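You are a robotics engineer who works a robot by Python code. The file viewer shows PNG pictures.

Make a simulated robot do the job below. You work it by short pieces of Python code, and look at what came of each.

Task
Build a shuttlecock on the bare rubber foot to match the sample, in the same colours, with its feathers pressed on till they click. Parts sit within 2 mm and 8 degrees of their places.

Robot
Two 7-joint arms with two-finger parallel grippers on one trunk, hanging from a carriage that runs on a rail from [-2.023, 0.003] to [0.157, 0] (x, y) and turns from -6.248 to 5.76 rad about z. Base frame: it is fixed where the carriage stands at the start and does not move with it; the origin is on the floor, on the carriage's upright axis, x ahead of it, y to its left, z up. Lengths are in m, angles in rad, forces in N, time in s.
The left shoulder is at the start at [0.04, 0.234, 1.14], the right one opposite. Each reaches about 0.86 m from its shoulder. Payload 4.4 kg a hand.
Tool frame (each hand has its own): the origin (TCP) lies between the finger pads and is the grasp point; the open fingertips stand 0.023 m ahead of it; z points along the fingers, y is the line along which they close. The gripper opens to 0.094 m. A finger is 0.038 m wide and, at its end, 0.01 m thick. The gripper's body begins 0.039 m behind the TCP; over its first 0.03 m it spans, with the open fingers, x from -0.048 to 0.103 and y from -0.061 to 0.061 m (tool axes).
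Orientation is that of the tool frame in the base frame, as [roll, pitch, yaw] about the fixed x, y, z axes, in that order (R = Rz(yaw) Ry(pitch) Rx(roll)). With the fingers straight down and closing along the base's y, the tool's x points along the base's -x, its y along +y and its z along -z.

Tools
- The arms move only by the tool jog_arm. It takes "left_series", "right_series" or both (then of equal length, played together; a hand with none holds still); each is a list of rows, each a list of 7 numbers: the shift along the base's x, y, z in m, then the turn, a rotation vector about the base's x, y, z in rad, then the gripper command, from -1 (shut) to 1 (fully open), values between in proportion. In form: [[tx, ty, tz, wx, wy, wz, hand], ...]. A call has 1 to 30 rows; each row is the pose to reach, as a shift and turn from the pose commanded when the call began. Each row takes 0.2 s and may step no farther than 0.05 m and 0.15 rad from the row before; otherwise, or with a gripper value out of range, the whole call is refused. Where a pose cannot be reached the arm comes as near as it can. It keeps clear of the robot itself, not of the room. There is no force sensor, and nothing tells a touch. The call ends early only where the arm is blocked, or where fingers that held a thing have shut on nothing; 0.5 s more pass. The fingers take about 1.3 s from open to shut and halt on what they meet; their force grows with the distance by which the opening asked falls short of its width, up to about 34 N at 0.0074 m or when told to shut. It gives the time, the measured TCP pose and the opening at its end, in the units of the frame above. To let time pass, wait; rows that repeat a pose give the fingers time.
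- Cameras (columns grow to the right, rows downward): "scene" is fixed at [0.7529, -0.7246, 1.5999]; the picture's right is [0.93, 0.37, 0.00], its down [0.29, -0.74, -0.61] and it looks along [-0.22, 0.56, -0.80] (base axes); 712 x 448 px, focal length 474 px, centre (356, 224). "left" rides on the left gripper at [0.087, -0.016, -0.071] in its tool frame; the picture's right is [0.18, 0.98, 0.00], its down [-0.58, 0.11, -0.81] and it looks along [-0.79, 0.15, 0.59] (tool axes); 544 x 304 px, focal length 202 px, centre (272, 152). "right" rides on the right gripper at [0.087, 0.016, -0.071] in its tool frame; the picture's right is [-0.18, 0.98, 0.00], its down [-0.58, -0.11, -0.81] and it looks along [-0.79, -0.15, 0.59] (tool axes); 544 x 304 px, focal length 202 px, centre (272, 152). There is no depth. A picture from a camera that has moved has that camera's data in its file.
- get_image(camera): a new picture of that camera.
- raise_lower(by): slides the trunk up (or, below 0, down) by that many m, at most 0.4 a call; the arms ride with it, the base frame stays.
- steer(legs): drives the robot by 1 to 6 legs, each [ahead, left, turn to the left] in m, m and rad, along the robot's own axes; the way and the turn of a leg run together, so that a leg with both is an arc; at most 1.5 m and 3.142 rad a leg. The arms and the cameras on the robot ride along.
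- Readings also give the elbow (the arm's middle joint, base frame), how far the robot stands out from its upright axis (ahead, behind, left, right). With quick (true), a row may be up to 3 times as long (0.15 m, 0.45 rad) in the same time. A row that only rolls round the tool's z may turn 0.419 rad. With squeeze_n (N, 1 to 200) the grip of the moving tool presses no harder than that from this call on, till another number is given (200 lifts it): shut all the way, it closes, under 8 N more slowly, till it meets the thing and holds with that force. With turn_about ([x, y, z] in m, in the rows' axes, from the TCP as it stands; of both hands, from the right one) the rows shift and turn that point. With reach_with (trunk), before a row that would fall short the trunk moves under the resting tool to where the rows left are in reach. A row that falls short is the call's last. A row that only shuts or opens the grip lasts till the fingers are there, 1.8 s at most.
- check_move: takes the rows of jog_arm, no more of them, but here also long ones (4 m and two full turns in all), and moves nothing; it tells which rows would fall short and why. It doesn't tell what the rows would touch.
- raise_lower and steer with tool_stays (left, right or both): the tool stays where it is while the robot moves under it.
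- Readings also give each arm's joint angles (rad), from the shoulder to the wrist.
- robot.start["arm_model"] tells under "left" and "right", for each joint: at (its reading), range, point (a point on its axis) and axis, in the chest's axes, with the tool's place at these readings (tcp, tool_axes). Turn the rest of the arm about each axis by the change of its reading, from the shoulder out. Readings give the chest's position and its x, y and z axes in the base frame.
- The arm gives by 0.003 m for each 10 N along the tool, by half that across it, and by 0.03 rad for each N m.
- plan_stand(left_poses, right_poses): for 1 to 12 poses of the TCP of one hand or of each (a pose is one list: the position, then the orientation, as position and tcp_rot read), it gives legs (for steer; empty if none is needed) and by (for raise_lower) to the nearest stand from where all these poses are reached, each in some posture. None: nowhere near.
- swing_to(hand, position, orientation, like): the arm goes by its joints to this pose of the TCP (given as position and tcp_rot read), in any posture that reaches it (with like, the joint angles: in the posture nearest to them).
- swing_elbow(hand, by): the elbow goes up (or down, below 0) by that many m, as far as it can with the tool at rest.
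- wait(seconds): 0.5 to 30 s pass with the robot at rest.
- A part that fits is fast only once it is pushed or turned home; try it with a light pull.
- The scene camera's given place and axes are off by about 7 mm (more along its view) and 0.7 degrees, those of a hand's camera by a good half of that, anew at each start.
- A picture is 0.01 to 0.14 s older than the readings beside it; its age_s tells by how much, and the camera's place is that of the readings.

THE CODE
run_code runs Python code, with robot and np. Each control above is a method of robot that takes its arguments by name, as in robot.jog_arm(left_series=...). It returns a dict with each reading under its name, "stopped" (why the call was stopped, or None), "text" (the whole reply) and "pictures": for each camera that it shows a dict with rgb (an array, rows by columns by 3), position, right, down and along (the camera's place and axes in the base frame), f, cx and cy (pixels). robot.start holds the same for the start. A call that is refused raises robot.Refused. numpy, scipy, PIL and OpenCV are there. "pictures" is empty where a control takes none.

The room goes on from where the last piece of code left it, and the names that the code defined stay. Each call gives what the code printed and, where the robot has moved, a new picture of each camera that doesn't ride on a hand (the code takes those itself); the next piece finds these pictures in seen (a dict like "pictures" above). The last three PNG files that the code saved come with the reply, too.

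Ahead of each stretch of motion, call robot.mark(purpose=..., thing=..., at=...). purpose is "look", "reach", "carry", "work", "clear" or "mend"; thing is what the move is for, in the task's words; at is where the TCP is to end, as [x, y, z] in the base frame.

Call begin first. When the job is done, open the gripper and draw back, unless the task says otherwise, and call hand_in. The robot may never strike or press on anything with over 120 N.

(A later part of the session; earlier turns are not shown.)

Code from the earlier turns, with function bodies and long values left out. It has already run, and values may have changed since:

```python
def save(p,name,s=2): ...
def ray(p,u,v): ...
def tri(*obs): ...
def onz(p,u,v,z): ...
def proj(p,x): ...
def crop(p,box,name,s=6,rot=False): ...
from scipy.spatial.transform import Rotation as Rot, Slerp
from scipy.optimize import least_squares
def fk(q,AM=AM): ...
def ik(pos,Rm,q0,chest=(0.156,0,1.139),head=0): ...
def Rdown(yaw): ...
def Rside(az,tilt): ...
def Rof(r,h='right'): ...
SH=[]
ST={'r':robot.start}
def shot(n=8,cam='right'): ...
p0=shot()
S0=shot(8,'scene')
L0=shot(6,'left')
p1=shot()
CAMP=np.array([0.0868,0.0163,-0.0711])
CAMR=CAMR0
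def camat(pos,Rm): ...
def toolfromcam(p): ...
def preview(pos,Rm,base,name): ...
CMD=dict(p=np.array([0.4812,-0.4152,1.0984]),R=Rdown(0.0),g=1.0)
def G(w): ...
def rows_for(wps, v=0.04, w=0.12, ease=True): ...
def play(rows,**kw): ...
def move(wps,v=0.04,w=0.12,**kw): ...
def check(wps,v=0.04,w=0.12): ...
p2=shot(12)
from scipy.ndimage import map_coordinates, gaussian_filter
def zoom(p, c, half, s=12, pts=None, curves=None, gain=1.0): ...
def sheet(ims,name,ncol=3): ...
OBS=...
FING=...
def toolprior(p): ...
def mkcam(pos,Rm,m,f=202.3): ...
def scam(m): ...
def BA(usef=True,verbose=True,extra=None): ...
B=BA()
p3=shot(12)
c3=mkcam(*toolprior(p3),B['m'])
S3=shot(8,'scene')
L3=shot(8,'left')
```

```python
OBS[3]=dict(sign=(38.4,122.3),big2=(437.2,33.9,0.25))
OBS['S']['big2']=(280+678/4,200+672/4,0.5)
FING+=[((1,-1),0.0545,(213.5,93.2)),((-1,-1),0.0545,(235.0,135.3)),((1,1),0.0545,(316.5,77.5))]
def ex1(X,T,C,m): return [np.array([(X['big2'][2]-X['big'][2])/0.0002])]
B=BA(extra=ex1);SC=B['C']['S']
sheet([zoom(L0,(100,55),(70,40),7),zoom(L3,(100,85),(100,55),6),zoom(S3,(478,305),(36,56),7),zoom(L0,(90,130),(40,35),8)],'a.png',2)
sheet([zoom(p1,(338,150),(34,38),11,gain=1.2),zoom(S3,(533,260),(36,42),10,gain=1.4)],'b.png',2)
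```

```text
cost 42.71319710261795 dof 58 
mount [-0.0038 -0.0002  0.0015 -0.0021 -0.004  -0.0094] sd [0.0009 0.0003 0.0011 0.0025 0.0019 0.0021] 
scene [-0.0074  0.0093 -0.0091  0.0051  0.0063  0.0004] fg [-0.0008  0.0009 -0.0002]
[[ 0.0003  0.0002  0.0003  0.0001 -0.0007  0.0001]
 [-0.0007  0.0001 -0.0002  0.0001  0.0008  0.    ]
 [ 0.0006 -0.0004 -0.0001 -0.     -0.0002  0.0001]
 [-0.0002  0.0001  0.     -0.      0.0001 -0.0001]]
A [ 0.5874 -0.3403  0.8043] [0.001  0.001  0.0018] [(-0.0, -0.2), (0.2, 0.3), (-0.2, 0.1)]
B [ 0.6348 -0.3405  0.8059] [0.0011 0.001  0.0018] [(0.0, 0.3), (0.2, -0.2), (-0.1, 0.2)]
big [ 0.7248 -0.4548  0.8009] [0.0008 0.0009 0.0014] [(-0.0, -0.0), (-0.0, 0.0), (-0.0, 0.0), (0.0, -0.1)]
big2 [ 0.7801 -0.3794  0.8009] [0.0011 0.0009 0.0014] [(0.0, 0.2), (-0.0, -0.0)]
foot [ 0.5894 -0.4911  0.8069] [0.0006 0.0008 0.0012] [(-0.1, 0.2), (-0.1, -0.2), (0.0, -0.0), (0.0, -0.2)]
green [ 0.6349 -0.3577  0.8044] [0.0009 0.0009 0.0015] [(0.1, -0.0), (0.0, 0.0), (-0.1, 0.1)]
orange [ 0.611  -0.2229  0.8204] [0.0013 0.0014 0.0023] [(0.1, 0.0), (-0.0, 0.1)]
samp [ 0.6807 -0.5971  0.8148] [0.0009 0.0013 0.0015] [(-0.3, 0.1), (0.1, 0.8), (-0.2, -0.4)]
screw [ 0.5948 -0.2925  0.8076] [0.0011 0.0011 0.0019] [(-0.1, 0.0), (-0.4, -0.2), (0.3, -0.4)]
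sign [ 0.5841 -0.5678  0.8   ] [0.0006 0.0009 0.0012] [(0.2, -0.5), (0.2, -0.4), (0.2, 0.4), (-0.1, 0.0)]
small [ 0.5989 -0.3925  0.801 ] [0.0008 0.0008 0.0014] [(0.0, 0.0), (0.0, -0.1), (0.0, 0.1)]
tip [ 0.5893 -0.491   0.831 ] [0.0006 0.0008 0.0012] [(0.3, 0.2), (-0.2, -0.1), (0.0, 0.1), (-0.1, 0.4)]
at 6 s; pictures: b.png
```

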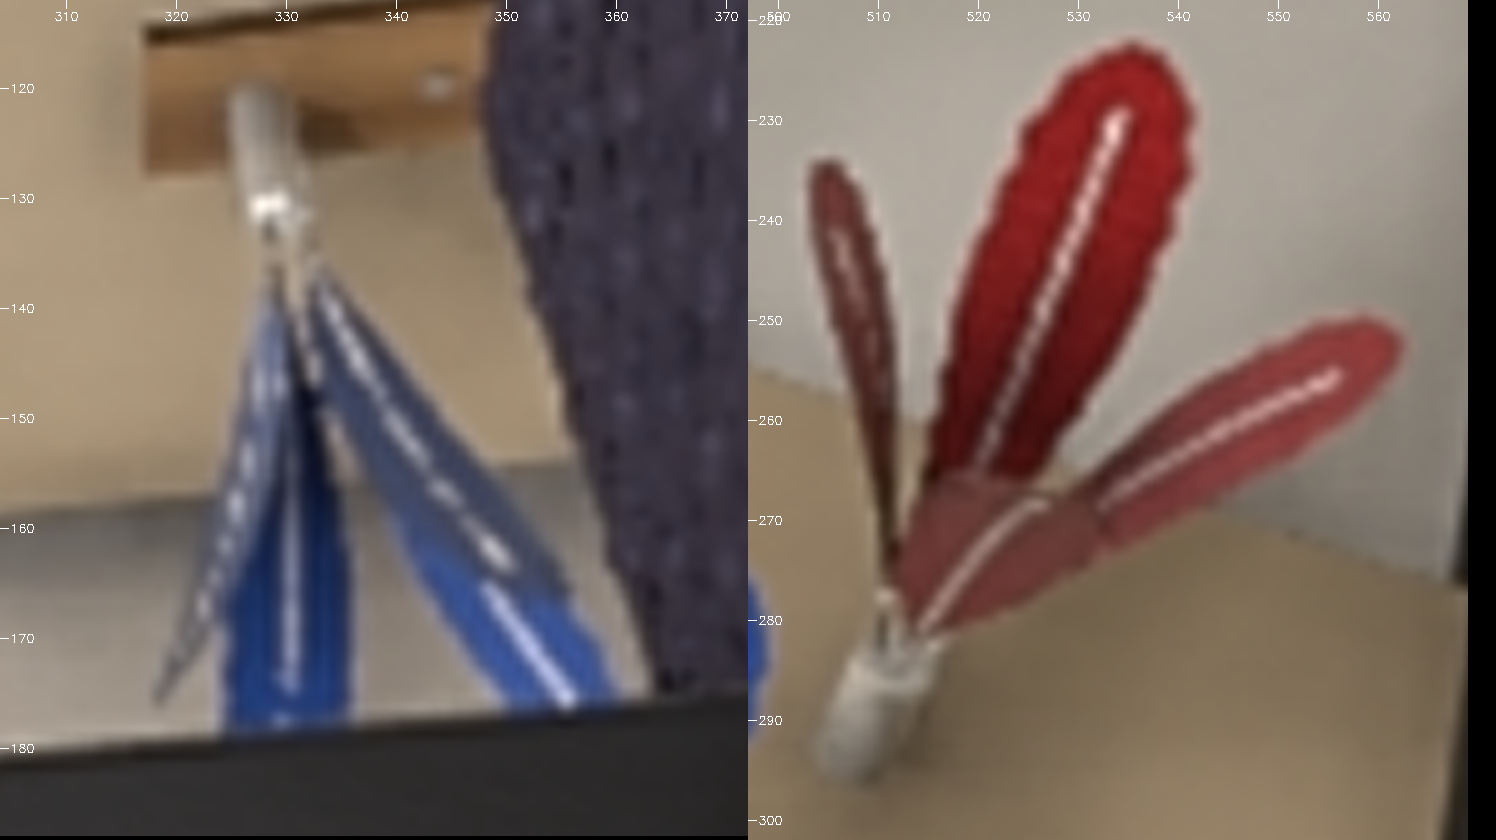

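```python
C1=B['C'][1]
def s4(u,v): return (280+u/4,200+v/4)
print('b1 quill',tri((SC,*s4(697,320)),(C1,350.3,164.2)))
print('b1 tip',tri((SC,*s4(697,294)),(C1,355,167)))
print('b4 tip',tri((SC,*s4(700,453)),(C1,318.3,176)))
print('sleeve base',tri((SC,*s4(712,558)),(C1,327.6,121.5)))
print('sleeve top',tri((SC,*s4(728,522)),(C1,329.6,132)))
print('plate',tri((SC,*s4(651,591)),(C1,317.1,115.8)),tri((SC,*s4(746,624)),(C1,317.1,128)))
for z in (0.94,0.95):
  for n,uv in dict(b1=(697,294),b2=(860,298),b3=(896,452),b4=(700,453),r1=(900,137),r2=(1024,90),r3=(1130,207),r4=(1005,272),s1=(175,862),s2=(375,885)).items():
    print(n,onz(SC,*s4(*uv),z))
print('red base',onz(SC,507.7,292.8,0.7995),'top',onz(SC,511.5,284,0.835))
sheet([zoom(L0,(100,55),(70,40),7),zoom(L3,(100,85),(100,55),5),zoom(S3,(478,305),(36,56),5),zoom(L0,(90,130),(40,35),8)],'d.png',2)
# hand outline overlay
def overlay(p,cam,pos,Rm,boxes,c,half,s):
    cur=[]
    for (x0,x1,y0,y1,z0,z1) in boxes:
        for z in (z0,z1): cur.append([proj(cam,pos+Rm@np.array(v)) for v in [(x0,y0,z),(x1,y0,z),(x1,y1,z),(x0,y1,z),(x0,y0,z)]])
    return zoom(p,c,half,s,curves=cur,gain=1.5)
BOX=[(-.019,.019,-.057,-.047,-.03,.023),(-.025,.025,-.061,.061,-.10,-.039),(-.06,-.025,-.017,.017,-.105,-.065),(.075,.103,-.03,0,-.085,-.057)]
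sheet([overlay(S0,SC,p0['tcp'],p0['R'],BOX,(135,150),(70,100),5),overlay(S3,SC,L3['tcp'],L3['R'],BOX,(425,50),(65,50),7)],'e.png',2)
```

```text
b1 quill (array([ 0.7442, -0.309 ,  0.9606]), [0.0005, 0.0005])
b1 tip (array([ 0.7413, -0.303 ,  0.9692]), [0.0007, 0.0007])
b4 tip (array([ 0.7592, -0.3702,  0.972 ]), [0.0003, 0.0003])
sleeve base (array([ 0.7806, -0.3262,  0.809 ]), [0.0011, 0.0011])
sleeve top (array([ 0.7811, -0.3262,  0.844 ]), [0.0002, 0.0002])
plate (array([ 0.7595, -0.3507,  0.8064]), [0.0, 0.0]) (array([ 0.8013, -0.351 ,  0.8085]), [0.0001, 0.0001])
b1 [ 0.7411 -0.2846  0.94  ]
b2 [ 0.8021 -0.2625  0.94  ]
b3 [ 0.8285 -0.3252  0.94  ]
b4 [ 0.7598 -0.3528  0.94  ]
r1 [ 0.8017 -0.1767  0.94  ]
r2 [ 0.8468 -0.1317  0.94  ]
r3 [ 0.897  -0.1779  0.94  ]
r4 [ 0.854  -0.2289  0.94  ]
s1 [ 0.636  -0.5619  0.94  ]
s2 [ 0.6999 -0.5444  0.94  ]
b1 [ 0.7411 -0.2912  0.95  ]
b2 [ 0.8013 -0.2695  0.95  ]
b3 [ 0.8273 -0.3312  0.95  ]
b4 [ 0.7596 -0.3583  0.95  ]
r1 [ 0.8009 -0.185   0.95  ]
r2 [ 0.8453 -0.1407  0.95  ]
r3 [ 0.8947 -0.1861  0.95  ]
r4 [ 0.8524 -0.2364  0.95  ]
s1 [ 0.6376 -0.5643  0.95  ]
s2 [ 0.7006 -0.5471  0.95  ]
red base [ 0.8449 -0.1962  0.7995] top [ 0.8435 -0.1986  0.835 ]
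at 6 s; pictures: d.png, e.png
```

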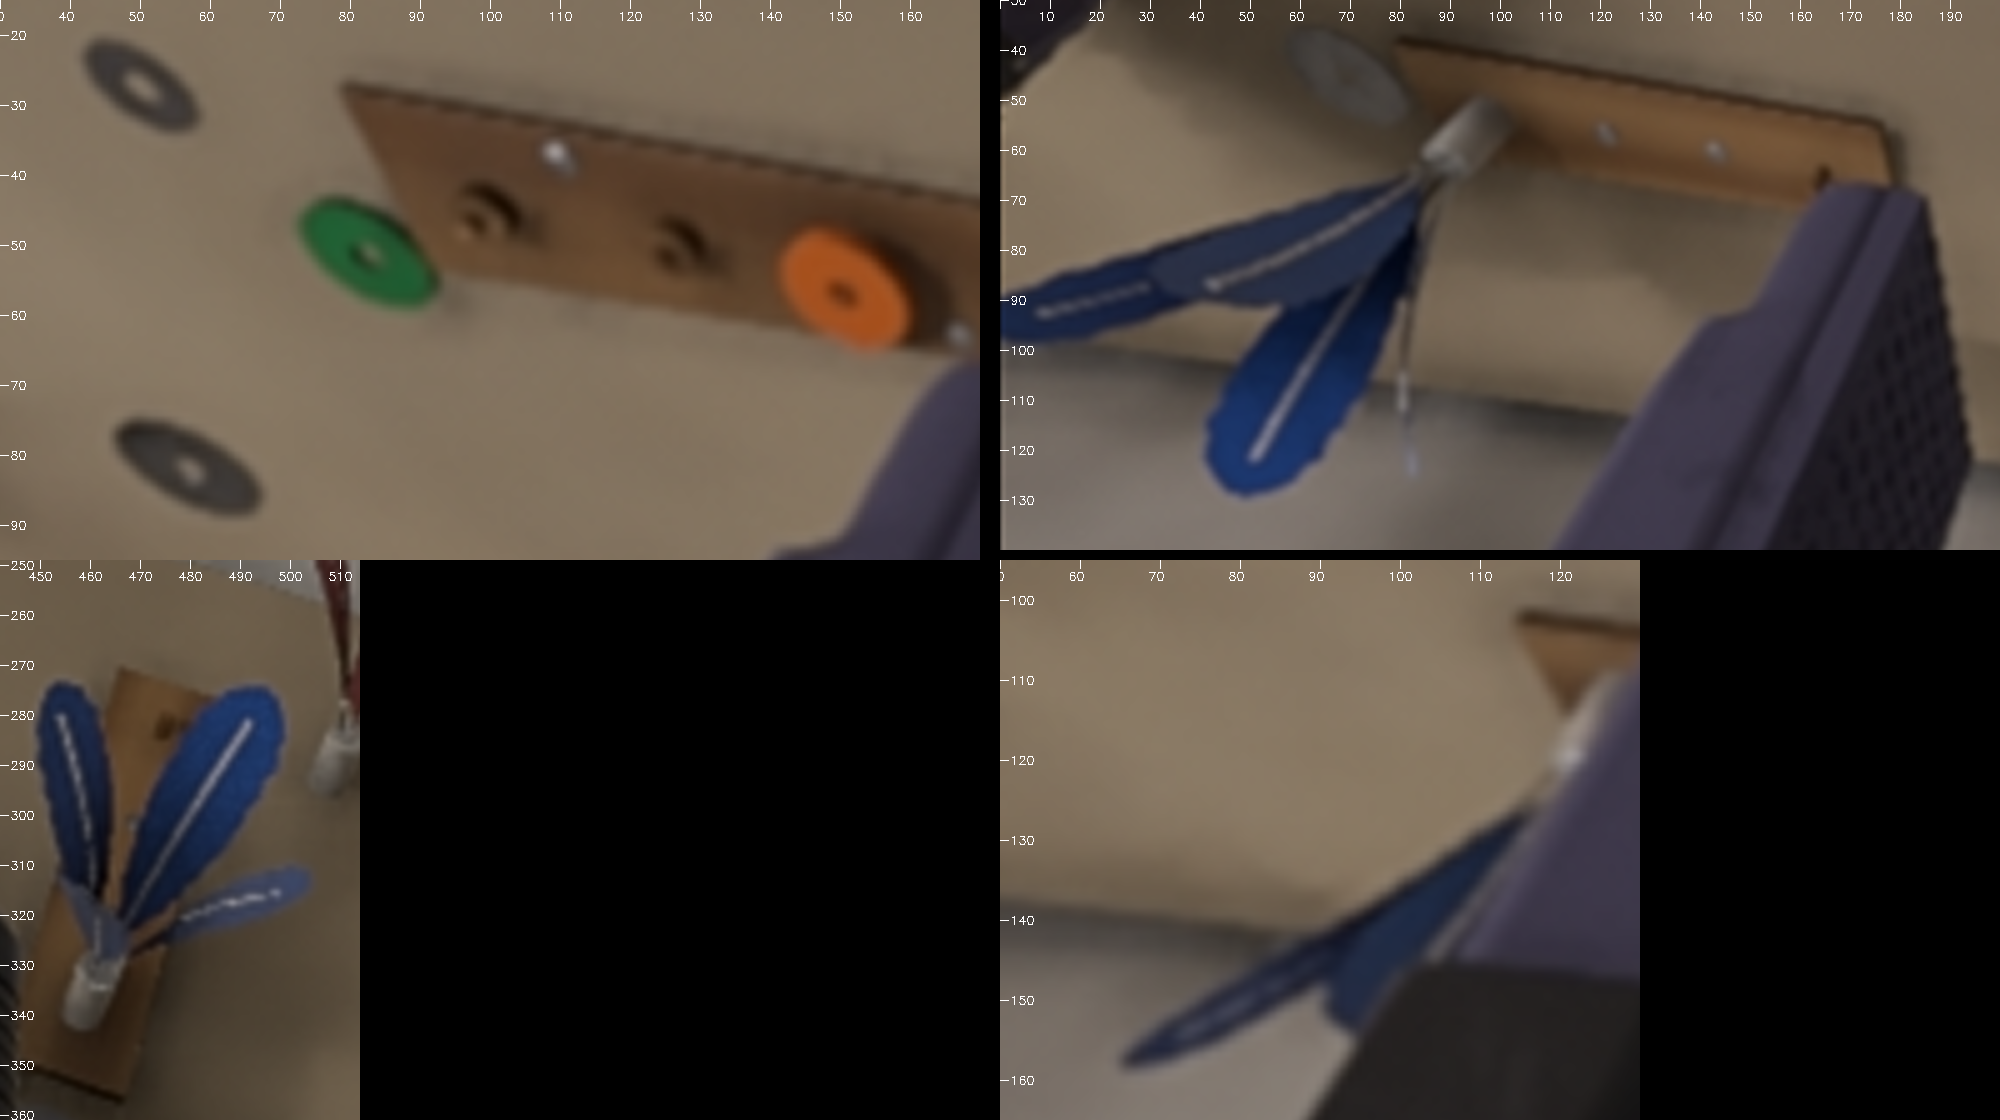

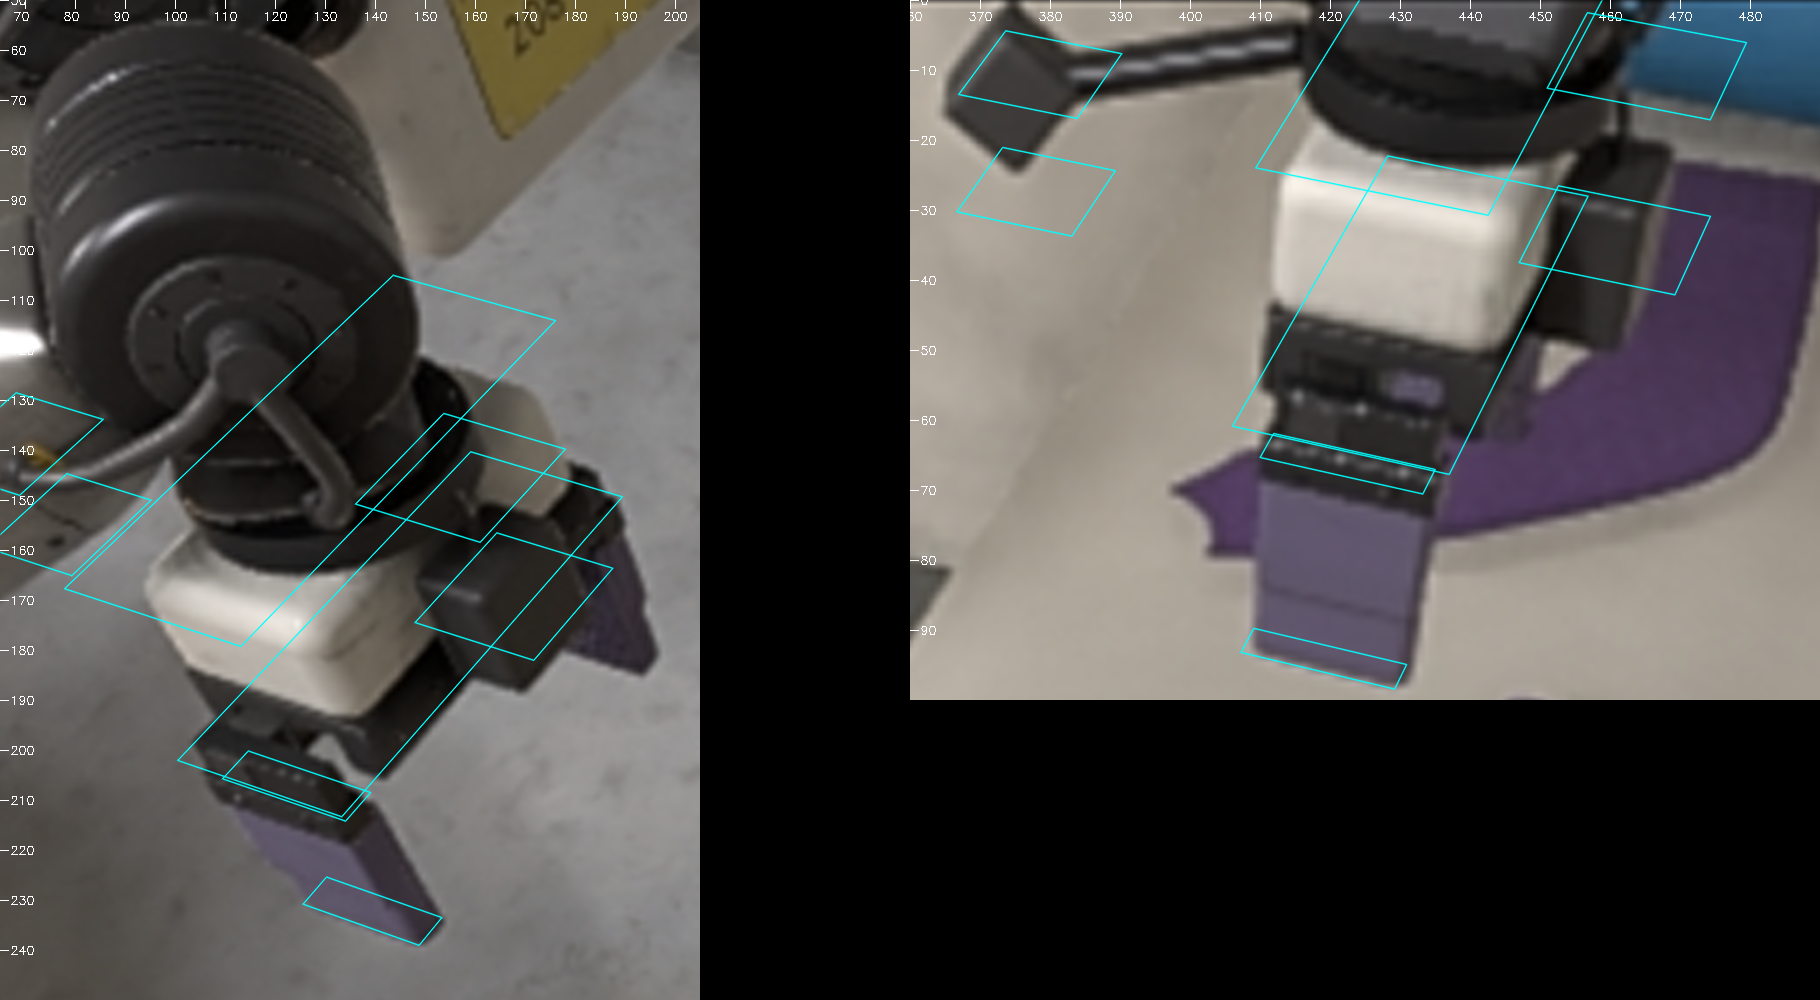

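```python
def tuft(c,zb,az0):
    pts=[]
    for k in range(4):
        a=az0+k*np.pi/2
        for t in np.linspace(0,1,15):
            rr=0.003+0.033*t+0.013*t*t;z=zb+0.037+0.128*t
            pts.append([c[0]+rr*np.cos(a),c[1]+rr*np.sin(a),z,np.interp(t,[0,.12,.5,.75,.92,1],[.002,.003,.013,.014,.009,.002])])
    for z in np.linspace(0,.037,5):pts.append([c[0],c[1],zb+z,.007])
    return np.array(pts)
TU=dict(blue=tuft((0.781,-0.326),0.807,np.radians(-117)),samp=tuft((0.6807,-0.597),0.8148,np.radians(60)),red=tuft((0.8445,-0.197),0.7995,np.radians(4)))
def sdbox(p,b):
    c=(np.array(b[::2])+b[1::2])/2;h=(np.array(b[1::2])-b[::2])/2;d=np.abs(p-c)-h
    return np.linalg.norm(np.maximum(d,0),axis=1)+np.minimum(d.max(1),0)
def sdcyl(p,c,a,r_,h):
    d=p-c;t=d@a;rad=np.linalg.norm(d-np.outer(t,a),axis=1);e=np.c_[rad-r_,np.abs(t)-h]
    return np.linalg.norm(np.maximum(e,0),axis=1)+np.minimum(e.max(1),0)
CH=np.array([0.1526,0,1.1395])
def clear(pos,Rm,gap,q0=None,tu=None):
    q,e,pts=ik(pos,Rm,np.array(ST['r']['right_joint angles']) if q0 is None else q0,chest=CH)
    fa=pts[5]-pts[4];fa/=np.linalg.norm(fa);a6=np.cross(fa,Rm[:,2]);a6/=np.linalg.norm(a6);out={}
    for n,T in (tu or TU).items():
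        W=T[:,:3];Pt=(W-pos)@Rm;g=gap/2
        D=dict(f1=sdbox(Pt,(-.019,.019,g,g+.014,-.05,.023)),f2=sdbox(Pt,(-.019,.019,-g-.014,-g,-.05,.023)),body=sdbox(Pt,(-.026,.026,-.053,.053,-.097,-.039)),box=sdbox(Pt,(-.05,-.025,-.016,.016,-.1,-.058)),
          cam=sdbox(Pt,(.075,.107,0.002,.033,-.092,-.06)),stalk=sdbox(Pt,(.03,.09,-0.002,.022,-.11,-.075)),fl=sdcyl(Pt,np.array([0,0,-.115]),np.array([0,0,1.]),.037,.018),wrist=sdcyl(W,pts[5],a6,.04,.05),fore=sdcyl(W,(pts[4]+pts[5])/2,fa,.04,.11))
        k=min(D,key=lambda k:(D[k]-T[:,3]).min());out[n]=(k,round(float((D[k]-T[:,3]).min()),4))
    return out,e,pts,a6
o,e,pts,a6=clear(CMD['p'],CMD['R'],0.054);print(o)
def circ(c,a,r_,n=48):
    a=np.array(a,float);u=np.cross(a,[0.3,0.9,0.1]);u/=np.linalg.norm(u);v=np.cross(a,u)
    return np.array([c+r_*(np.cos(t)*u+np.sin(t)*v) for t in np.linspace(0,2*np.pi,n)])
cur=[[proj(SC,x) for x in circ(pts[5]+s*a6*0.05,a6,0.04)] for s in (1,-1)]
for T in TU.values():
    for k in range(4):cur.append([proj(SC,x[:3]) for x in T[15*k:15*k+15]])
sheet([zoom(S3,(435,330),(140,118),4,curves=cur,gain=1.4)],'a.png',1)
W=B['X']['big2']
print('direct',[clear(np.r_[W[:2],0.823],Rdown(y),0.05)[0]['blue'] for y in (0,1.57)])
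for yaw in (-0.87,-0.7,-0.52,-0.35,-0.2):
    Rm=Rdown(yaw)
    for s in (0.005,0.012):
        pos=np.r_[W[:2],0.826]-Rm[:,1]*0.061-Rm[:,0]*s
        print(yaw,s,pos,clear(pos,Rm,0.094)[:2])
```

```text
{'blue': ('wrist', 0.0303), 'samp': ('wrist', 0.0399), 'red': ('wrist', 0.1785)}
direct [('body', -0.0282), ('fl', -0.0241)]
-0.87 0.005 [ 0.7367 -0.4225  0.826 ] ({'blue': ('wrist', -0.0026), 'samp': ('wrist', 0.0695), 'red': ('wrist', 0.1437)}, np.float64(2.520076159816833e-07))
-0.87 0.012 [ 0.7412 -0.4279  0.826 ] ({'blue': ('wrist', -0.0025), 'samp': ('wrist', 0.0653), 'red': ('wrist', 0.1453)}, np.float64(4.851177006029274e-07))
-0.7 0.005 [ 0.7446 -0.4292  0.826 ] ({'blue': ('wrist', -0.001), 'samp': ('wrist', 0.0647), 'red': ('wrist', 0.1446)}, np.float64(1.1462209919668633e-06))
-0.7 0.012 [ 0.7499 -0.4337  0.826 ] ({'blue': ('wrist', 0.0054), 'samp': ('wrist', 0.062), 'red': ('wrist', 0.1458)}, np.float64(1.5176777333220323e-06))
-0.52 0.005 [ 0.7541 -0.4348  0.826 ] ({'blue': ('wrist', 0.0075), 'samp': ('fore', 0.0613), 'red': ('wrist', 0.1448)}, np.float64(2.356250055245172e-06))
-0.52 0.012 [ 0.7602 -0.4383  0.826 ] ({'blue': ('wrist', 0.0126), 'samp': ('fore', 0.0585), 'red': ('wrist', 0.1454)}, np.float64(2.8285313784097274e-06))
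-0.35 0.005 [ 0.7638 -0.4384  0.826 ] ({'blue': ('wrist', 0.0135), 'samp': ('fore', 0.0582), 'red': ('wrist', 0.1441)}, np.float64(3.667407331128532e-06))
-0.35 0.012 [ 0.7704 -0.4408  0.826 ] ({'blue': ('body', 0.0155), 'samp': ('fore', 0.0566), 'red': ('wrist', 0.1443)}, np.float64(4.257161111868853e-06))
-0.2 0.005 [ 0.7728 -0.4401  0.826 ] ({'blue': ('wrist', 0.017), 'samp': ('fore', 0.057), 'red': ('wrist', 0.1429)}, np.float64(4.981969665005781e-06))
-0.2 0.012 [ 0.7797 -0.4415  0.826 ] ({'blue': ('body', 0.0176), 'samp': ('fore', 0.0566), 'red': ('wrist', 0.1427)}, np.float64(5.699045963956974e-06))
at 6 s; pictures: a.png
```

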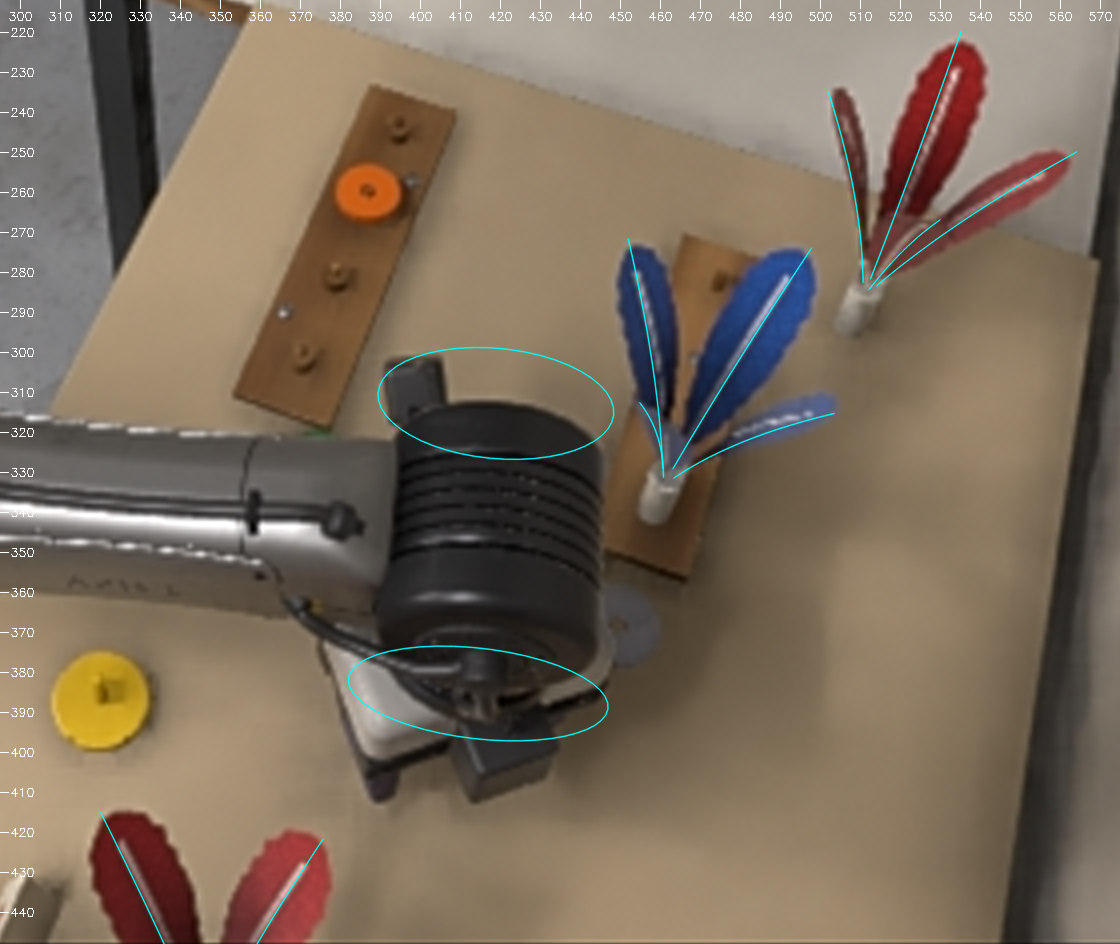

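```python
Rp=Rdown(-0.35)@Rot.from_rotvec([0.02,0,0]).as_matrix()
Ry=Rdown(-0.35)
pp=np.r_[W[:2],0.831]-Ry[:,1]*0.058-Ry[:,0]*0.005
sl=Slerp([0,1],Rot.from_matrix([CMD['R'],Rp]))
for t in np.linspace(0,1,5): print(clear(CMD['p']*(1-t)+pp*t,sl(t).as_matrix(),0.094)[0])
print('grasp',clear(np.array([0.70,-0.405,0.823]),Rdown(-0.5),0.055)[0])
print('dragend',clear(pp+[-0.08,-0.025,-0.005],Rp,0.094)[0])
robot.mark(purpose='reach',thing='large washer',at=[float(pp[0]),float(pp[1]),0.8235])
r=move([(pp,Rp,1.0)],v=0.015)
p4=shot(12);print(toolfromcam(p4)[0],Rot.from_matrix(toolfromcam(p4)[1]@CMD['R'].T).as_rotvec())
c4=mkcam(*toolprior(p4),B['m']);print(proj(c4,W))
save(p4,'a.png',2)
sheet([zoom(p4,(365,85),(60,50),9,gain=1.6)],'b.png',1)
L4=shot(8,'left');crop(L4,(0,0,230,170),'c.png',4,True)
```

```text
{'blue': ('wrist', 0.0303), 'samp': ('wrist', 0.0399), 'red': ('wrist', 0.1785)}
{'blue': ('wrist', 0.0219), 'samp': ('wrist', 0.0458), 'red': ('wrist', 0.1681)}
{'blue': ('wrist', 0.0152), 'samp': ('wrist', 0.053), 'red': ('wrist', 0.1579)}
{'blue': ('wrist', 0.0115), 'samp': ('fore', 0.0592), 'red': ('wrist', 0.1481)}
{'blue': ('body', 0.0084), 'samp': ('fore', 0.0628), 'red': ('wrist', 0.1387)}
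grasp {'blue': ('body', 0.014), 'samp': ('fore', 0.0843), 'red': ('body', 0.1569)}
dragend {'blue': ('wrist', 0.0557), 'samp': ('body', 0.0407), 'red': ('wrist', 0.2027)}
t 7.3 stopped None rows 6 cmd [ 0.7649 -0.4356  0.831 ] meas [0.7656, -0.4363, 0.8323] dRot [0.0018 0.0036 0.0014] gap 0.0939 
 q [0.967, 0.749, -0.848, 1.129, 1.049, -1.639, 0.552] elbow [0.4428, -0.4726, 0.9896] chest [0.1524, 0.0, 1.1395]
[ 0.7646 -0.4347  0.8307] [0.0016 0.006  0.0033]
[369.4396  82.503 ]
at 7 s; pictures: scene, a.png, b.png, c.png
```

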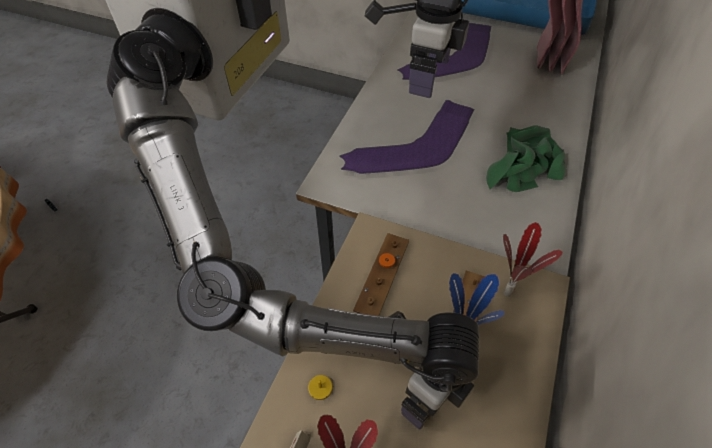

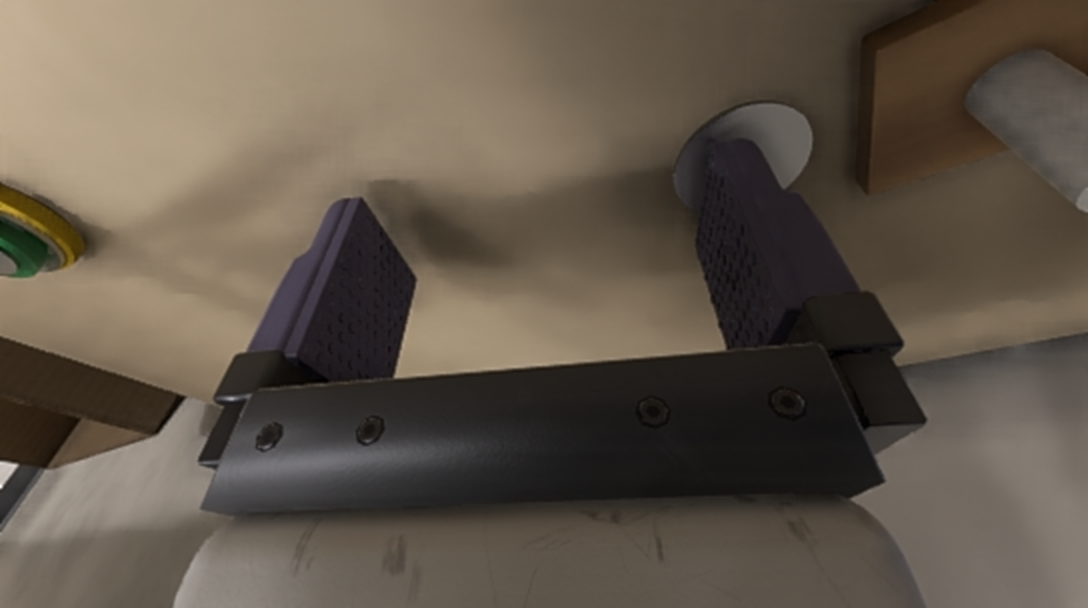

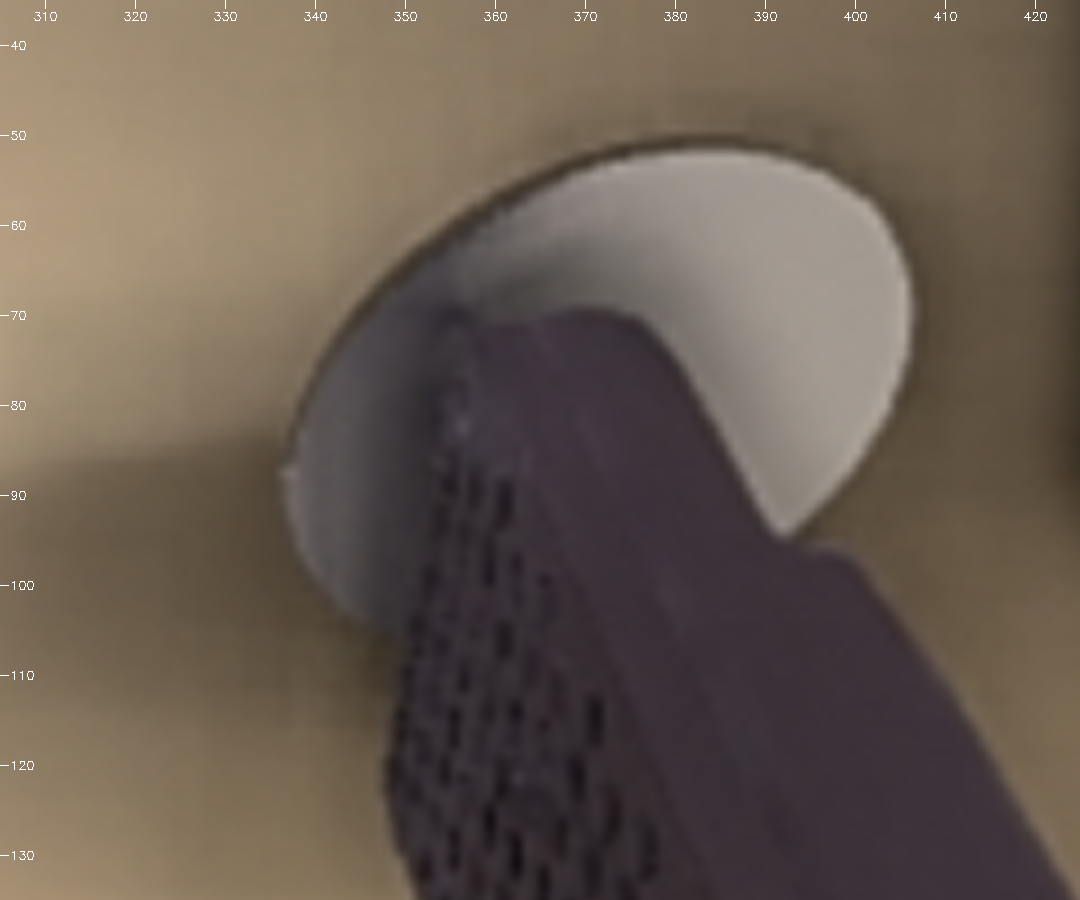

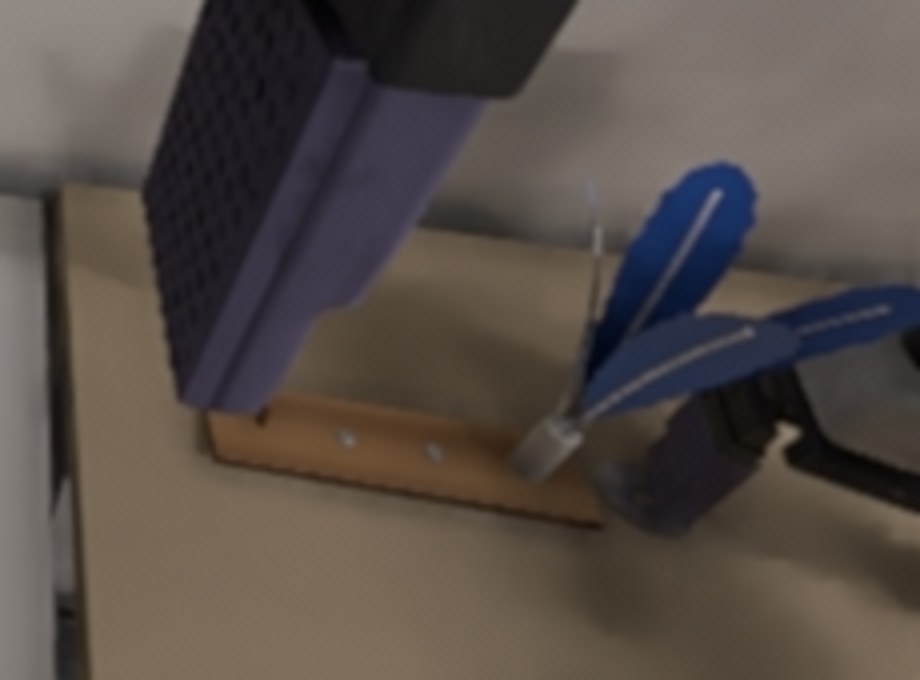

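```python
def projn(c,X):
    d=np.asarray(X)-c['position'];z=d@c['along']
    return np.stack([c['cx']+c['f']*(d@c['right'])/z,c['cy']+c['f']*(d@c['down'])/z],-1)
def samp(img,uv):
    return np.stack([map_coordinates(img[...,k],[uv[...,1]-0.5,uv[...,0]-0.5],order=3,mode='nearest') for k in range(3)],-1)
def fitcirc(p,cam,c,r_,feat,rng=0.002,n=(0,0,1),keep=None,its=3,thr=0.35,fixr=None):
    # feat(rgb)-> scalar, high inside the circle; returns centre, radius, edge pixels
    c=np.array(c,float);n=np.array(n,float);u=np.cross(n,[0.1,1,0]);u/=np.linalg.norm(u);v=np.cross(n,u)
    for it in range(its):
        th=np.linspace(0,2*np.pi,120,endpoint=False);rr=r_+np.linspace(-rng,rng,61)
        D=np.outer(np.cos(th),u)+np.outer(np.sin(th),v)
        uv=projn(cam,c+D[:,None]*rr[None,:,None]);F=feat(samp(p['img'],uv))
        g=-np.gradient(F,axis=1)/np.linalg.norm(np.gradient(uv,axis=1),axis=2);k=g.argmax(1);I=np.arange(len(th));gm=g[I,k]
        e=uv[I,k];ok=(k>1)&(k<59)&(e[:,0]>1)&(e[:,1]>1)&(e[:,0]<p['img'].shape[1]-1)
        if keep: ok&=keep(e[:,0],e[:,1])
        ok&=gm>thr*np.median(gm[ok])
        xy=np.c_[np.cos(th),np.sin(th)][ok]*rr[k][ok,None]
        s=least_squares(lambda x:(np.linalg.norm(xy-x[:2],axis=1)-(fixr or x[2]))*1000,[0,0,r_],loss='cauchy',f_scale=0.12,x_scale=0.001)
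        c=c+s.x[0]*u+s.x[1]*v;r_=fixr or s.x[2];rng=max(rng*0.6,0.0008)
    return c,r_,e[ok],np.median(np.abs(s.fun))
grey=lambda a:a[...,2]-0.55*a[...,0]
C2,C3=B['C'][2],B['C'][3]
f2=fitcirc(p2,C2,B['X']['big'],0.0185,grey,keep=lambda u,v:u<352-(v-75)*0.15)
f3=fitcirc(p3,C3,W,0.0185,grey)
h3=fitcirc(p3,C3,W,0.0037,lambda a:-grey(a),rng=0.001)
f4=fitcirc(p4,c4,W,0.0185,grey,keep=lambda u,v:(v<92)|(u<346))
for f,c in ((f2,C2),(f3,C3),(h3,C3),(f4,c4)):print(f[0],f[1],f[3],proj(c,f[0]))
def showfit(p,c,fs,half,s,gain=1.4,n=(0,0,1)): return zoom(p,proj(c,fs[0][0]),half,s,pts=np.vstack([f[2] for f in fs]),curves=[projn(c,circ(f[0],n,f[1])) for f in fs],gain=gain)
sheet([showfit(p2,C2,[f2],28,10),showfit(p3,C3,[f3,h3],48,6),showfit(p4,c4,[f4],42,7),zoom(p4,(445,58),48,6,gain=1.5)],'a.png',2)
```

```text
[ 0.7245 -0.4543  0.8009] 0.01717073569024918 0.07967431052930893 [337.2143  84.0157]
[ 0.7802 -0.3794  0.8009] 0.01815969961012696 0.057412489136501876 [437.2122  34.0973]
[ 0.7802 -0.3794  0.8009] 0.003590223411384429 0.07507458159042779 [437.3059  34.0751]
[ 0.7808 -0.3791  0.8009] 0.018090318010336733 0.07696375536744848 [370.0771  83.2981]
at 7 s; pictures: a.png
```

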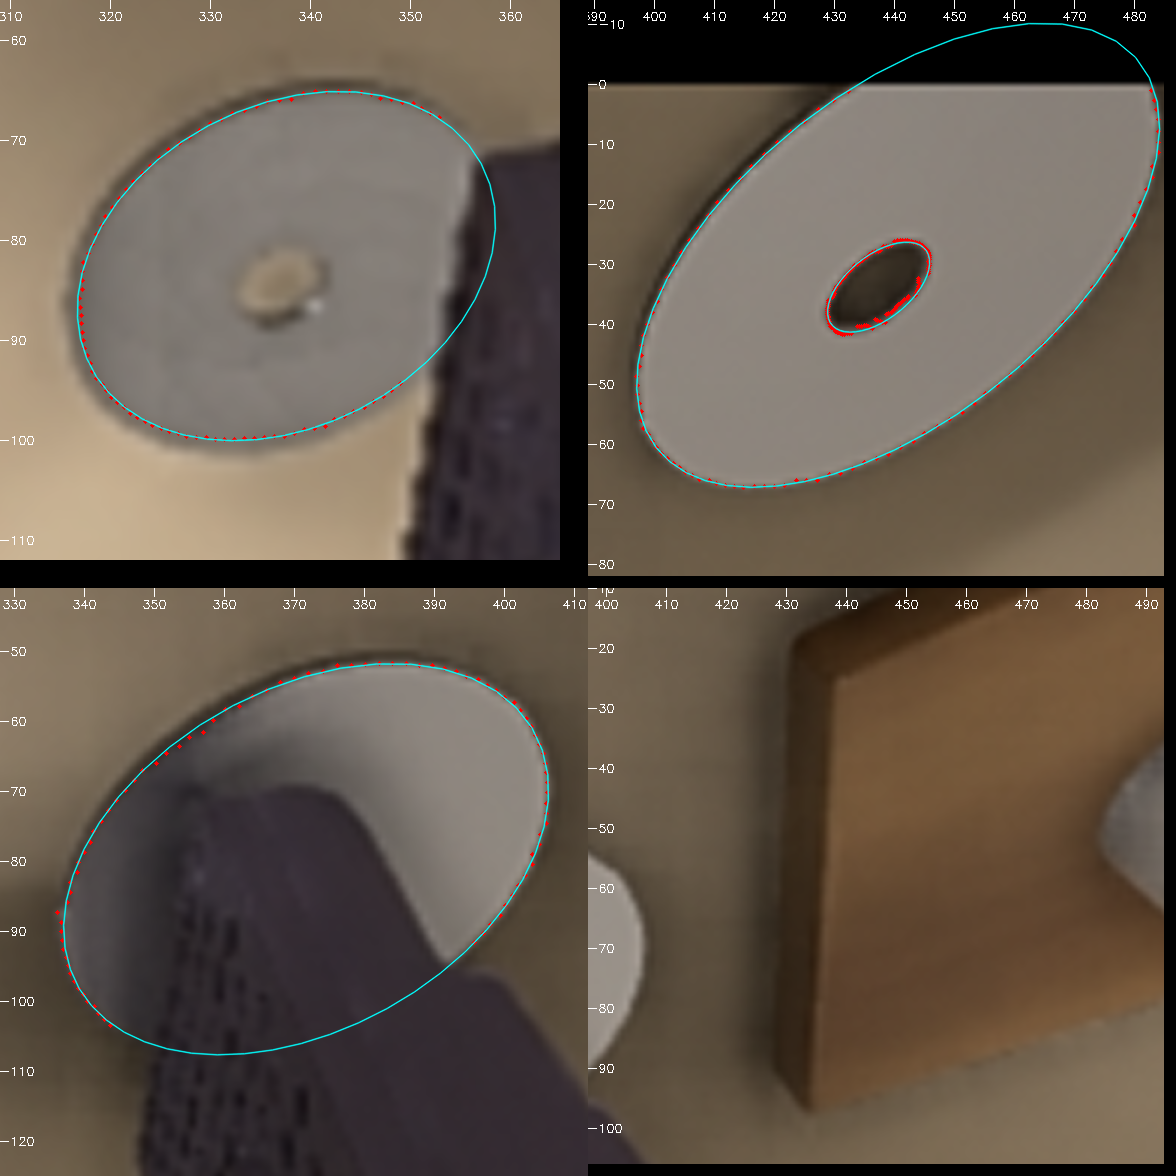

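```python
OBS[3]['big2']=(437.25,34.1,0.2)
OBS[4]=dict(big2=(370.1,83.3,0.25),PA=(438,25,0.6),PB=(434,97.5,0.6))
OBS['S'].update(PA=s4(651,591),PB=s4(746,624));OBS[1].update(PA=(317.1,115.8),PB=(317.1,128))
B=BA(extra=ex1)
zc=B['X']['big2'][2]+0.023+0.0011
print('contact at',zc)
robot.mark(purpose='work',thing='large washer',at=[0.685,-0.4656,0.825])
r=move([(np.r_[CMD['p'][:2],zc-0.0028],Rp,1.0)],v=0.005)
p5=shot(12);print(toolfromcam(p5)[0],Rot.from_matrix(toolfromcam(p5)[1]@CMD['R'].T).as_rotvec())
c5=mkcam(*toolprior(p5),B['m'])
f5=fitcirc(p5,c5,B['X']['big2'],0.0182,grey,keep=lambda u,v:((v<92)&((u>395)|(v<67)))|(u<348))
print(f5[0],f5[1],f5[3],proj(c5,f5[0]))
sheet([showfit(p5,c5,[f5],44,8),zoom(p5,(455,68),50,7,gain=1.5)],'a.png',2)
```

```text
cost 43.61055538431279 dof 66 
mount [-0.0035 -0.0003  0.0013 -0.0025 -0.0041 -0.0096] sd [0.0008 0.0003 0.001  0.0024 0.0016 0.0019] 
scene [-0.0076  0.0094 -0.0085  0.0051  0.006   0.0007] fg [-0.0008  0.001  -0.0001]
[[ 0.0003  0.0001  0.0003  0.0001 -0.0007  0.0001]
 [-0.0006  0.0001 -0.0002  0.0001  0.0008  0.0001]
 [ 0.0006 -0.0004 -0.0001 -0.     -0.0002  0.0001]
 [-0.0001  0.0002  0.0001  0.      0.     -0.0001]
 [-0.0001 -0.0001 -0.0001 -0.      0.      0.    ]]
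A [ 0.5873 -0.3401  0.8045] [0.0009 0.0009 0.0017] [(-0.0, -0.2), (0.2, 0.3), (-0.2, 0.1)]
B [ 0.6347 -0.3403  0.8061] [0.001  0.0009 0.0017] [(0.0, 0.3), (0.2, -0.2), (-0.1, 0.2)]
PA [ 0.7595 -0.3504  0.8065] [0.0011 0.0009 0.0017] [(0.0, -0.0), (-0.0, 0.0), (0.0, 0.0)]
PB [ 0.8013 -0.3505  0.8082] [0.0012 0.0008 0.0015] [(0.0, -0.2), (0.0, -0.0), (-0.0, 0.1)]
big [ 0.7247 -0.4546  0.8011] [0.0007 0.0007 0.0012] [(-0.0, -0.0), (-0.0, 0.0), (-0.0, 0.0), (0.0, -0.1)]
big2 [ 0.7803 -0.3791  0.8011] [0.0009 0.0006 0.0013] [(0.2, 0.2), (0.0, 0.0), (-0.0, -0.0)]
foot [ 0.5893 -0.491   0.807 ] [0.0006 0.0007 0.0011] [(-0.1, 0.2), (-0.1, -0.2), (0.0, -0.0), (0.0, -0.2)]
green [ 0.6348 -0.3575  0.8046] [0.0008 0.0007 0.0014] [(0.1, -0.0), (0.0, 0.1), (-0.1, 0.1)]
orange [ 0.6109 -0.2227  0.8206] [0.0012 0.0013 0.0021] [(0.1, 0.0), (-0.0, 0.1)]
samp [ 0.6807 -0.597   0.815 ] [0.0009 0.0012 0.0014] [(-0.3, 0.2), (0.1, 0.8), (-0.2, -0.5)]
screw [ 0.5947 -0.2923  0.8079] [0.001  0.001  0.0017] [(-0.1, 0.0), (-0.4, -0.2), (0.3, -0.4)]
sign [ 0.584  -0.5677  0.8001] [0.0006 0.0008 0.0011] [(0.2, -0.5), (0.2, -0.4), (0.2, 0.4), (-0.1, -0.0)]
small [ 0.5988 -0.3923  0.8012] [0.0007 0.0007 0.0013] [(0.0, 0.0), (0.0, -0.1), (0.0, 0.1)]
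tip [ 0.5892 -0.4909  0.8312] [0.0006 0.0007 0.0011] [(0.3, 0.2), (-0.2, -0.0), (0.1, 0.1), (-0.1, 0.4)]
contact at 0.8252334347855558
t 8.2 stopped None rows 3 cmd [ 0.7649 -0.4356  0.8224] meas [0.765, -0.4348, 0.8255] dRot [0.008  0.0003 0.0034] gap 0.0938 
 q [0.958, 0.744, -0.846, 1.119, 1.049, -1.621, 0.545] elbow [0.4423, -0.4702, 0.988] chest [0.1526, -0.0002, 1.1396]
[ 0.7659 -0.4341  0.8248] [0.0076 0.0011 0.0051]
[ 0.7809 -0.3784  0.8011] 0.018167358436042783 0.05012544288052548 [371.8097  90.175 ]
at 8 s; pictures: scene, a.png
```

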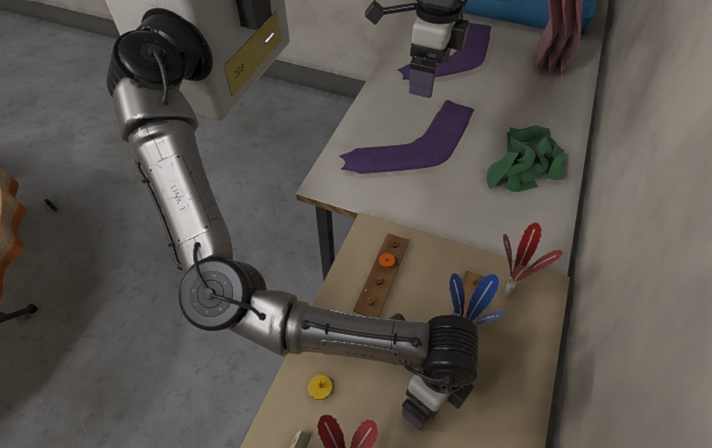

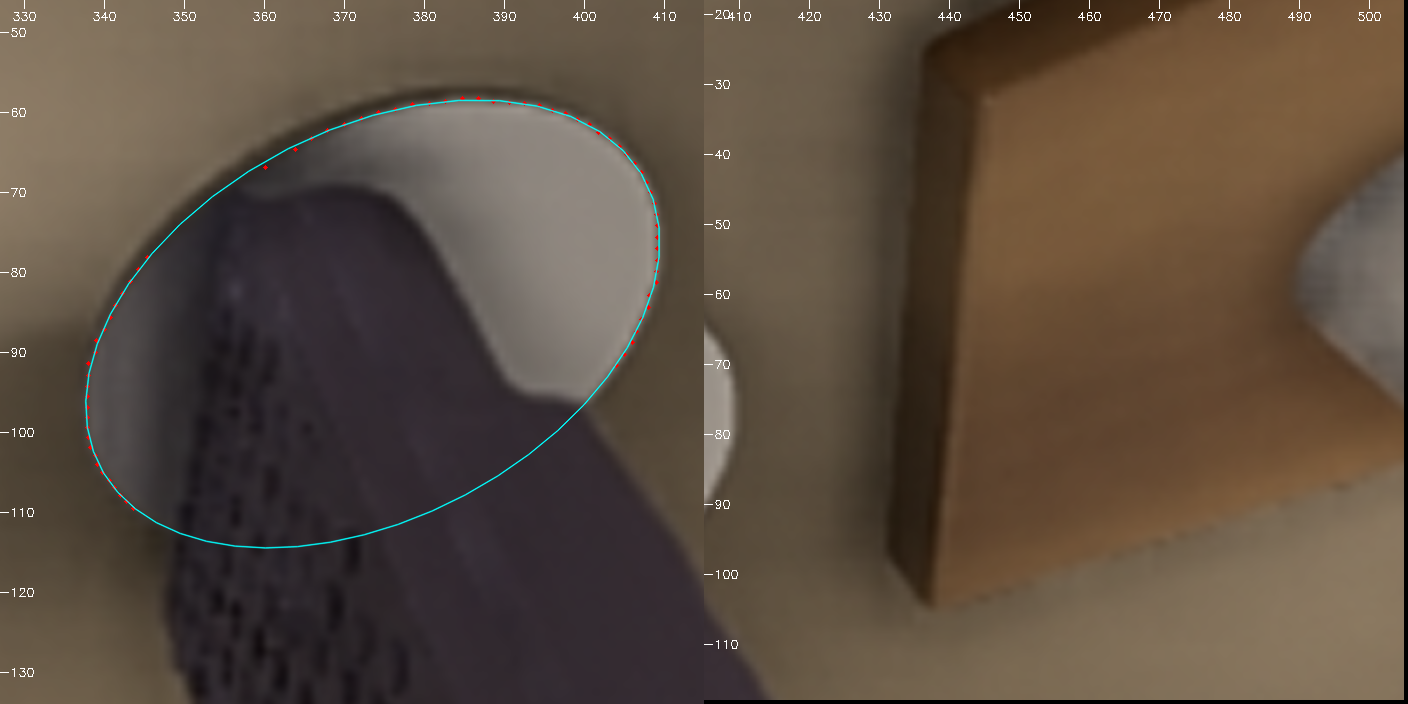

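```python
tgt=CMD['p']+[-0.085,-0.032,0.0004]
robot.mark(purpose='work',thing='large washer',at=tgt.tolist())
r=move([(tgt,Rp,1.0)],v=0.012)
p6=shot(12);print(toolfromcam(p6)[0],Rot.from_matrix(toolfromcam(p6)[1]@CMD['R'].T).as_rotvec())
save(p6,'a.png',2)
```

```text
t 10.4 stopped None rows 9 cmd [ 0.6799 -0.4676  0.8228] meas [0.6808, -0.468, 0.8255] dRot [ 0.0099 -0.0089  0.0004] gap 0.0939 
 q [0.766, 0.995, -0.798, 1.471, 1.155, -1.585, 0.66] elbow [0.3619, -0.5366, 0.9965] chest [0.1542, -0.0002, 1.1411]
[ 0.6817 -0.4665  0.8237] [ 0.0089 -0.0071 -0.0011]
at 10 s; pictures: scene, a.png
```

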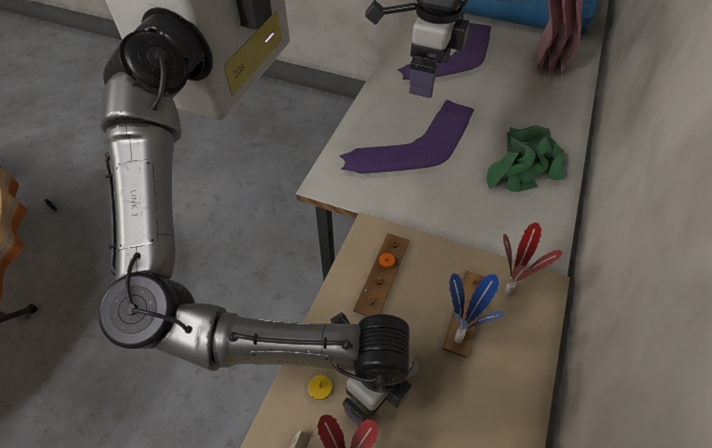

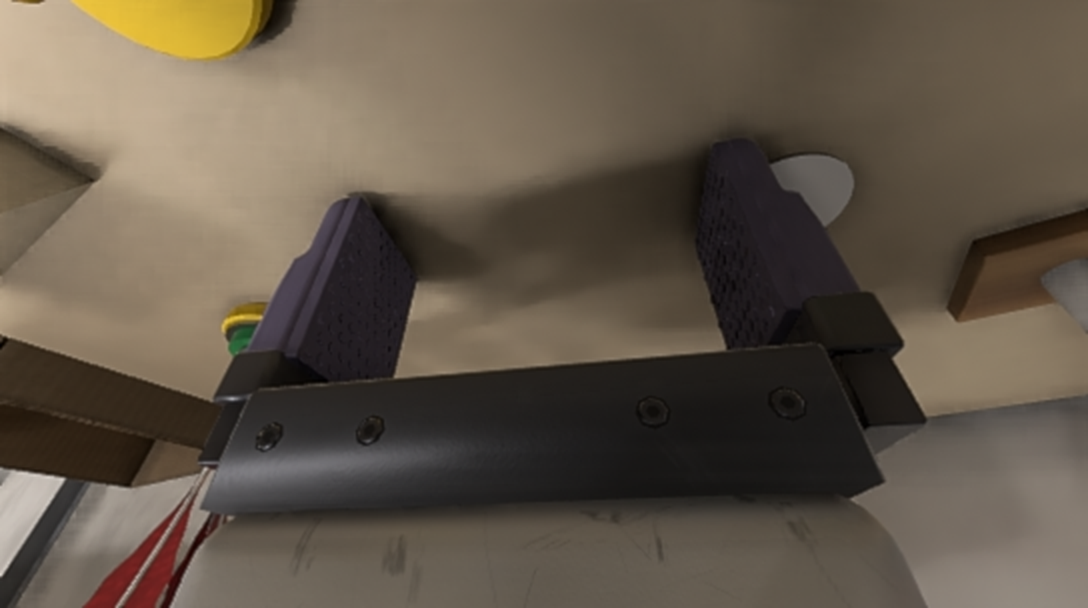

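```python
c6=mkcam(*toolprior(p6),B['m'])
E=np.array([onz(c6,u/2,v/2,0.8012) for u,v in [(775,162),(810,154),(845,163),(854,183),(843,208),(826,226)]])
s=least_squares(lambda x:np.linalg.norm(E[:,:2]-x,axis=1)-0.0182,onz(c6,390,100,0.8012)[:2]);print(s.x,s.fun)
f6=fitcirc(p6,c6,np.r_[s.x,0.8012],0.0182,grey,keep=lambda u,v:(u>390)&(v<110)&(u-v>303),fixr=0.0182);print(f6[0])
W=f6[0]
for yaw in (-0.35,-0.6,-0.87,-1.1,-1.3,-1.57):
    Rm=Rdown(yaw)
    print(yaw,[clear(np.r_[W[:2],z],Rm,0.05)[0]['blue'] for z in (0.823,0.835)])
sheet([showfit(p6,c6,[f6],44,8),zoom(p6,(500,135),44,8,gain=1.5),zoom(p6,(36,95),36,8)],'a.png',2)
```

```text
[ 0.7129 -0.4033] [ 0.      0.     -0.      0.     -0.0002  0.0002]
[ 0.7132 -0.4032  0.8012]
-0.35 [('body', 0.0031), ('body', -0.0012)]
-0.6 [('body', 0.0071), ('body', 0.0026)]
-0.87 [('body', 0.0087), ('body', 0.0045)]
-1.1 [('body', 0.006), ('body', 0.0021)]
-1.3 [('body', 0.0031), ('body', -0.0014)]
-1.57 [('cam', -0.0015), ('cam', -0.0051)]
at 10 s; pictures: a.png
```

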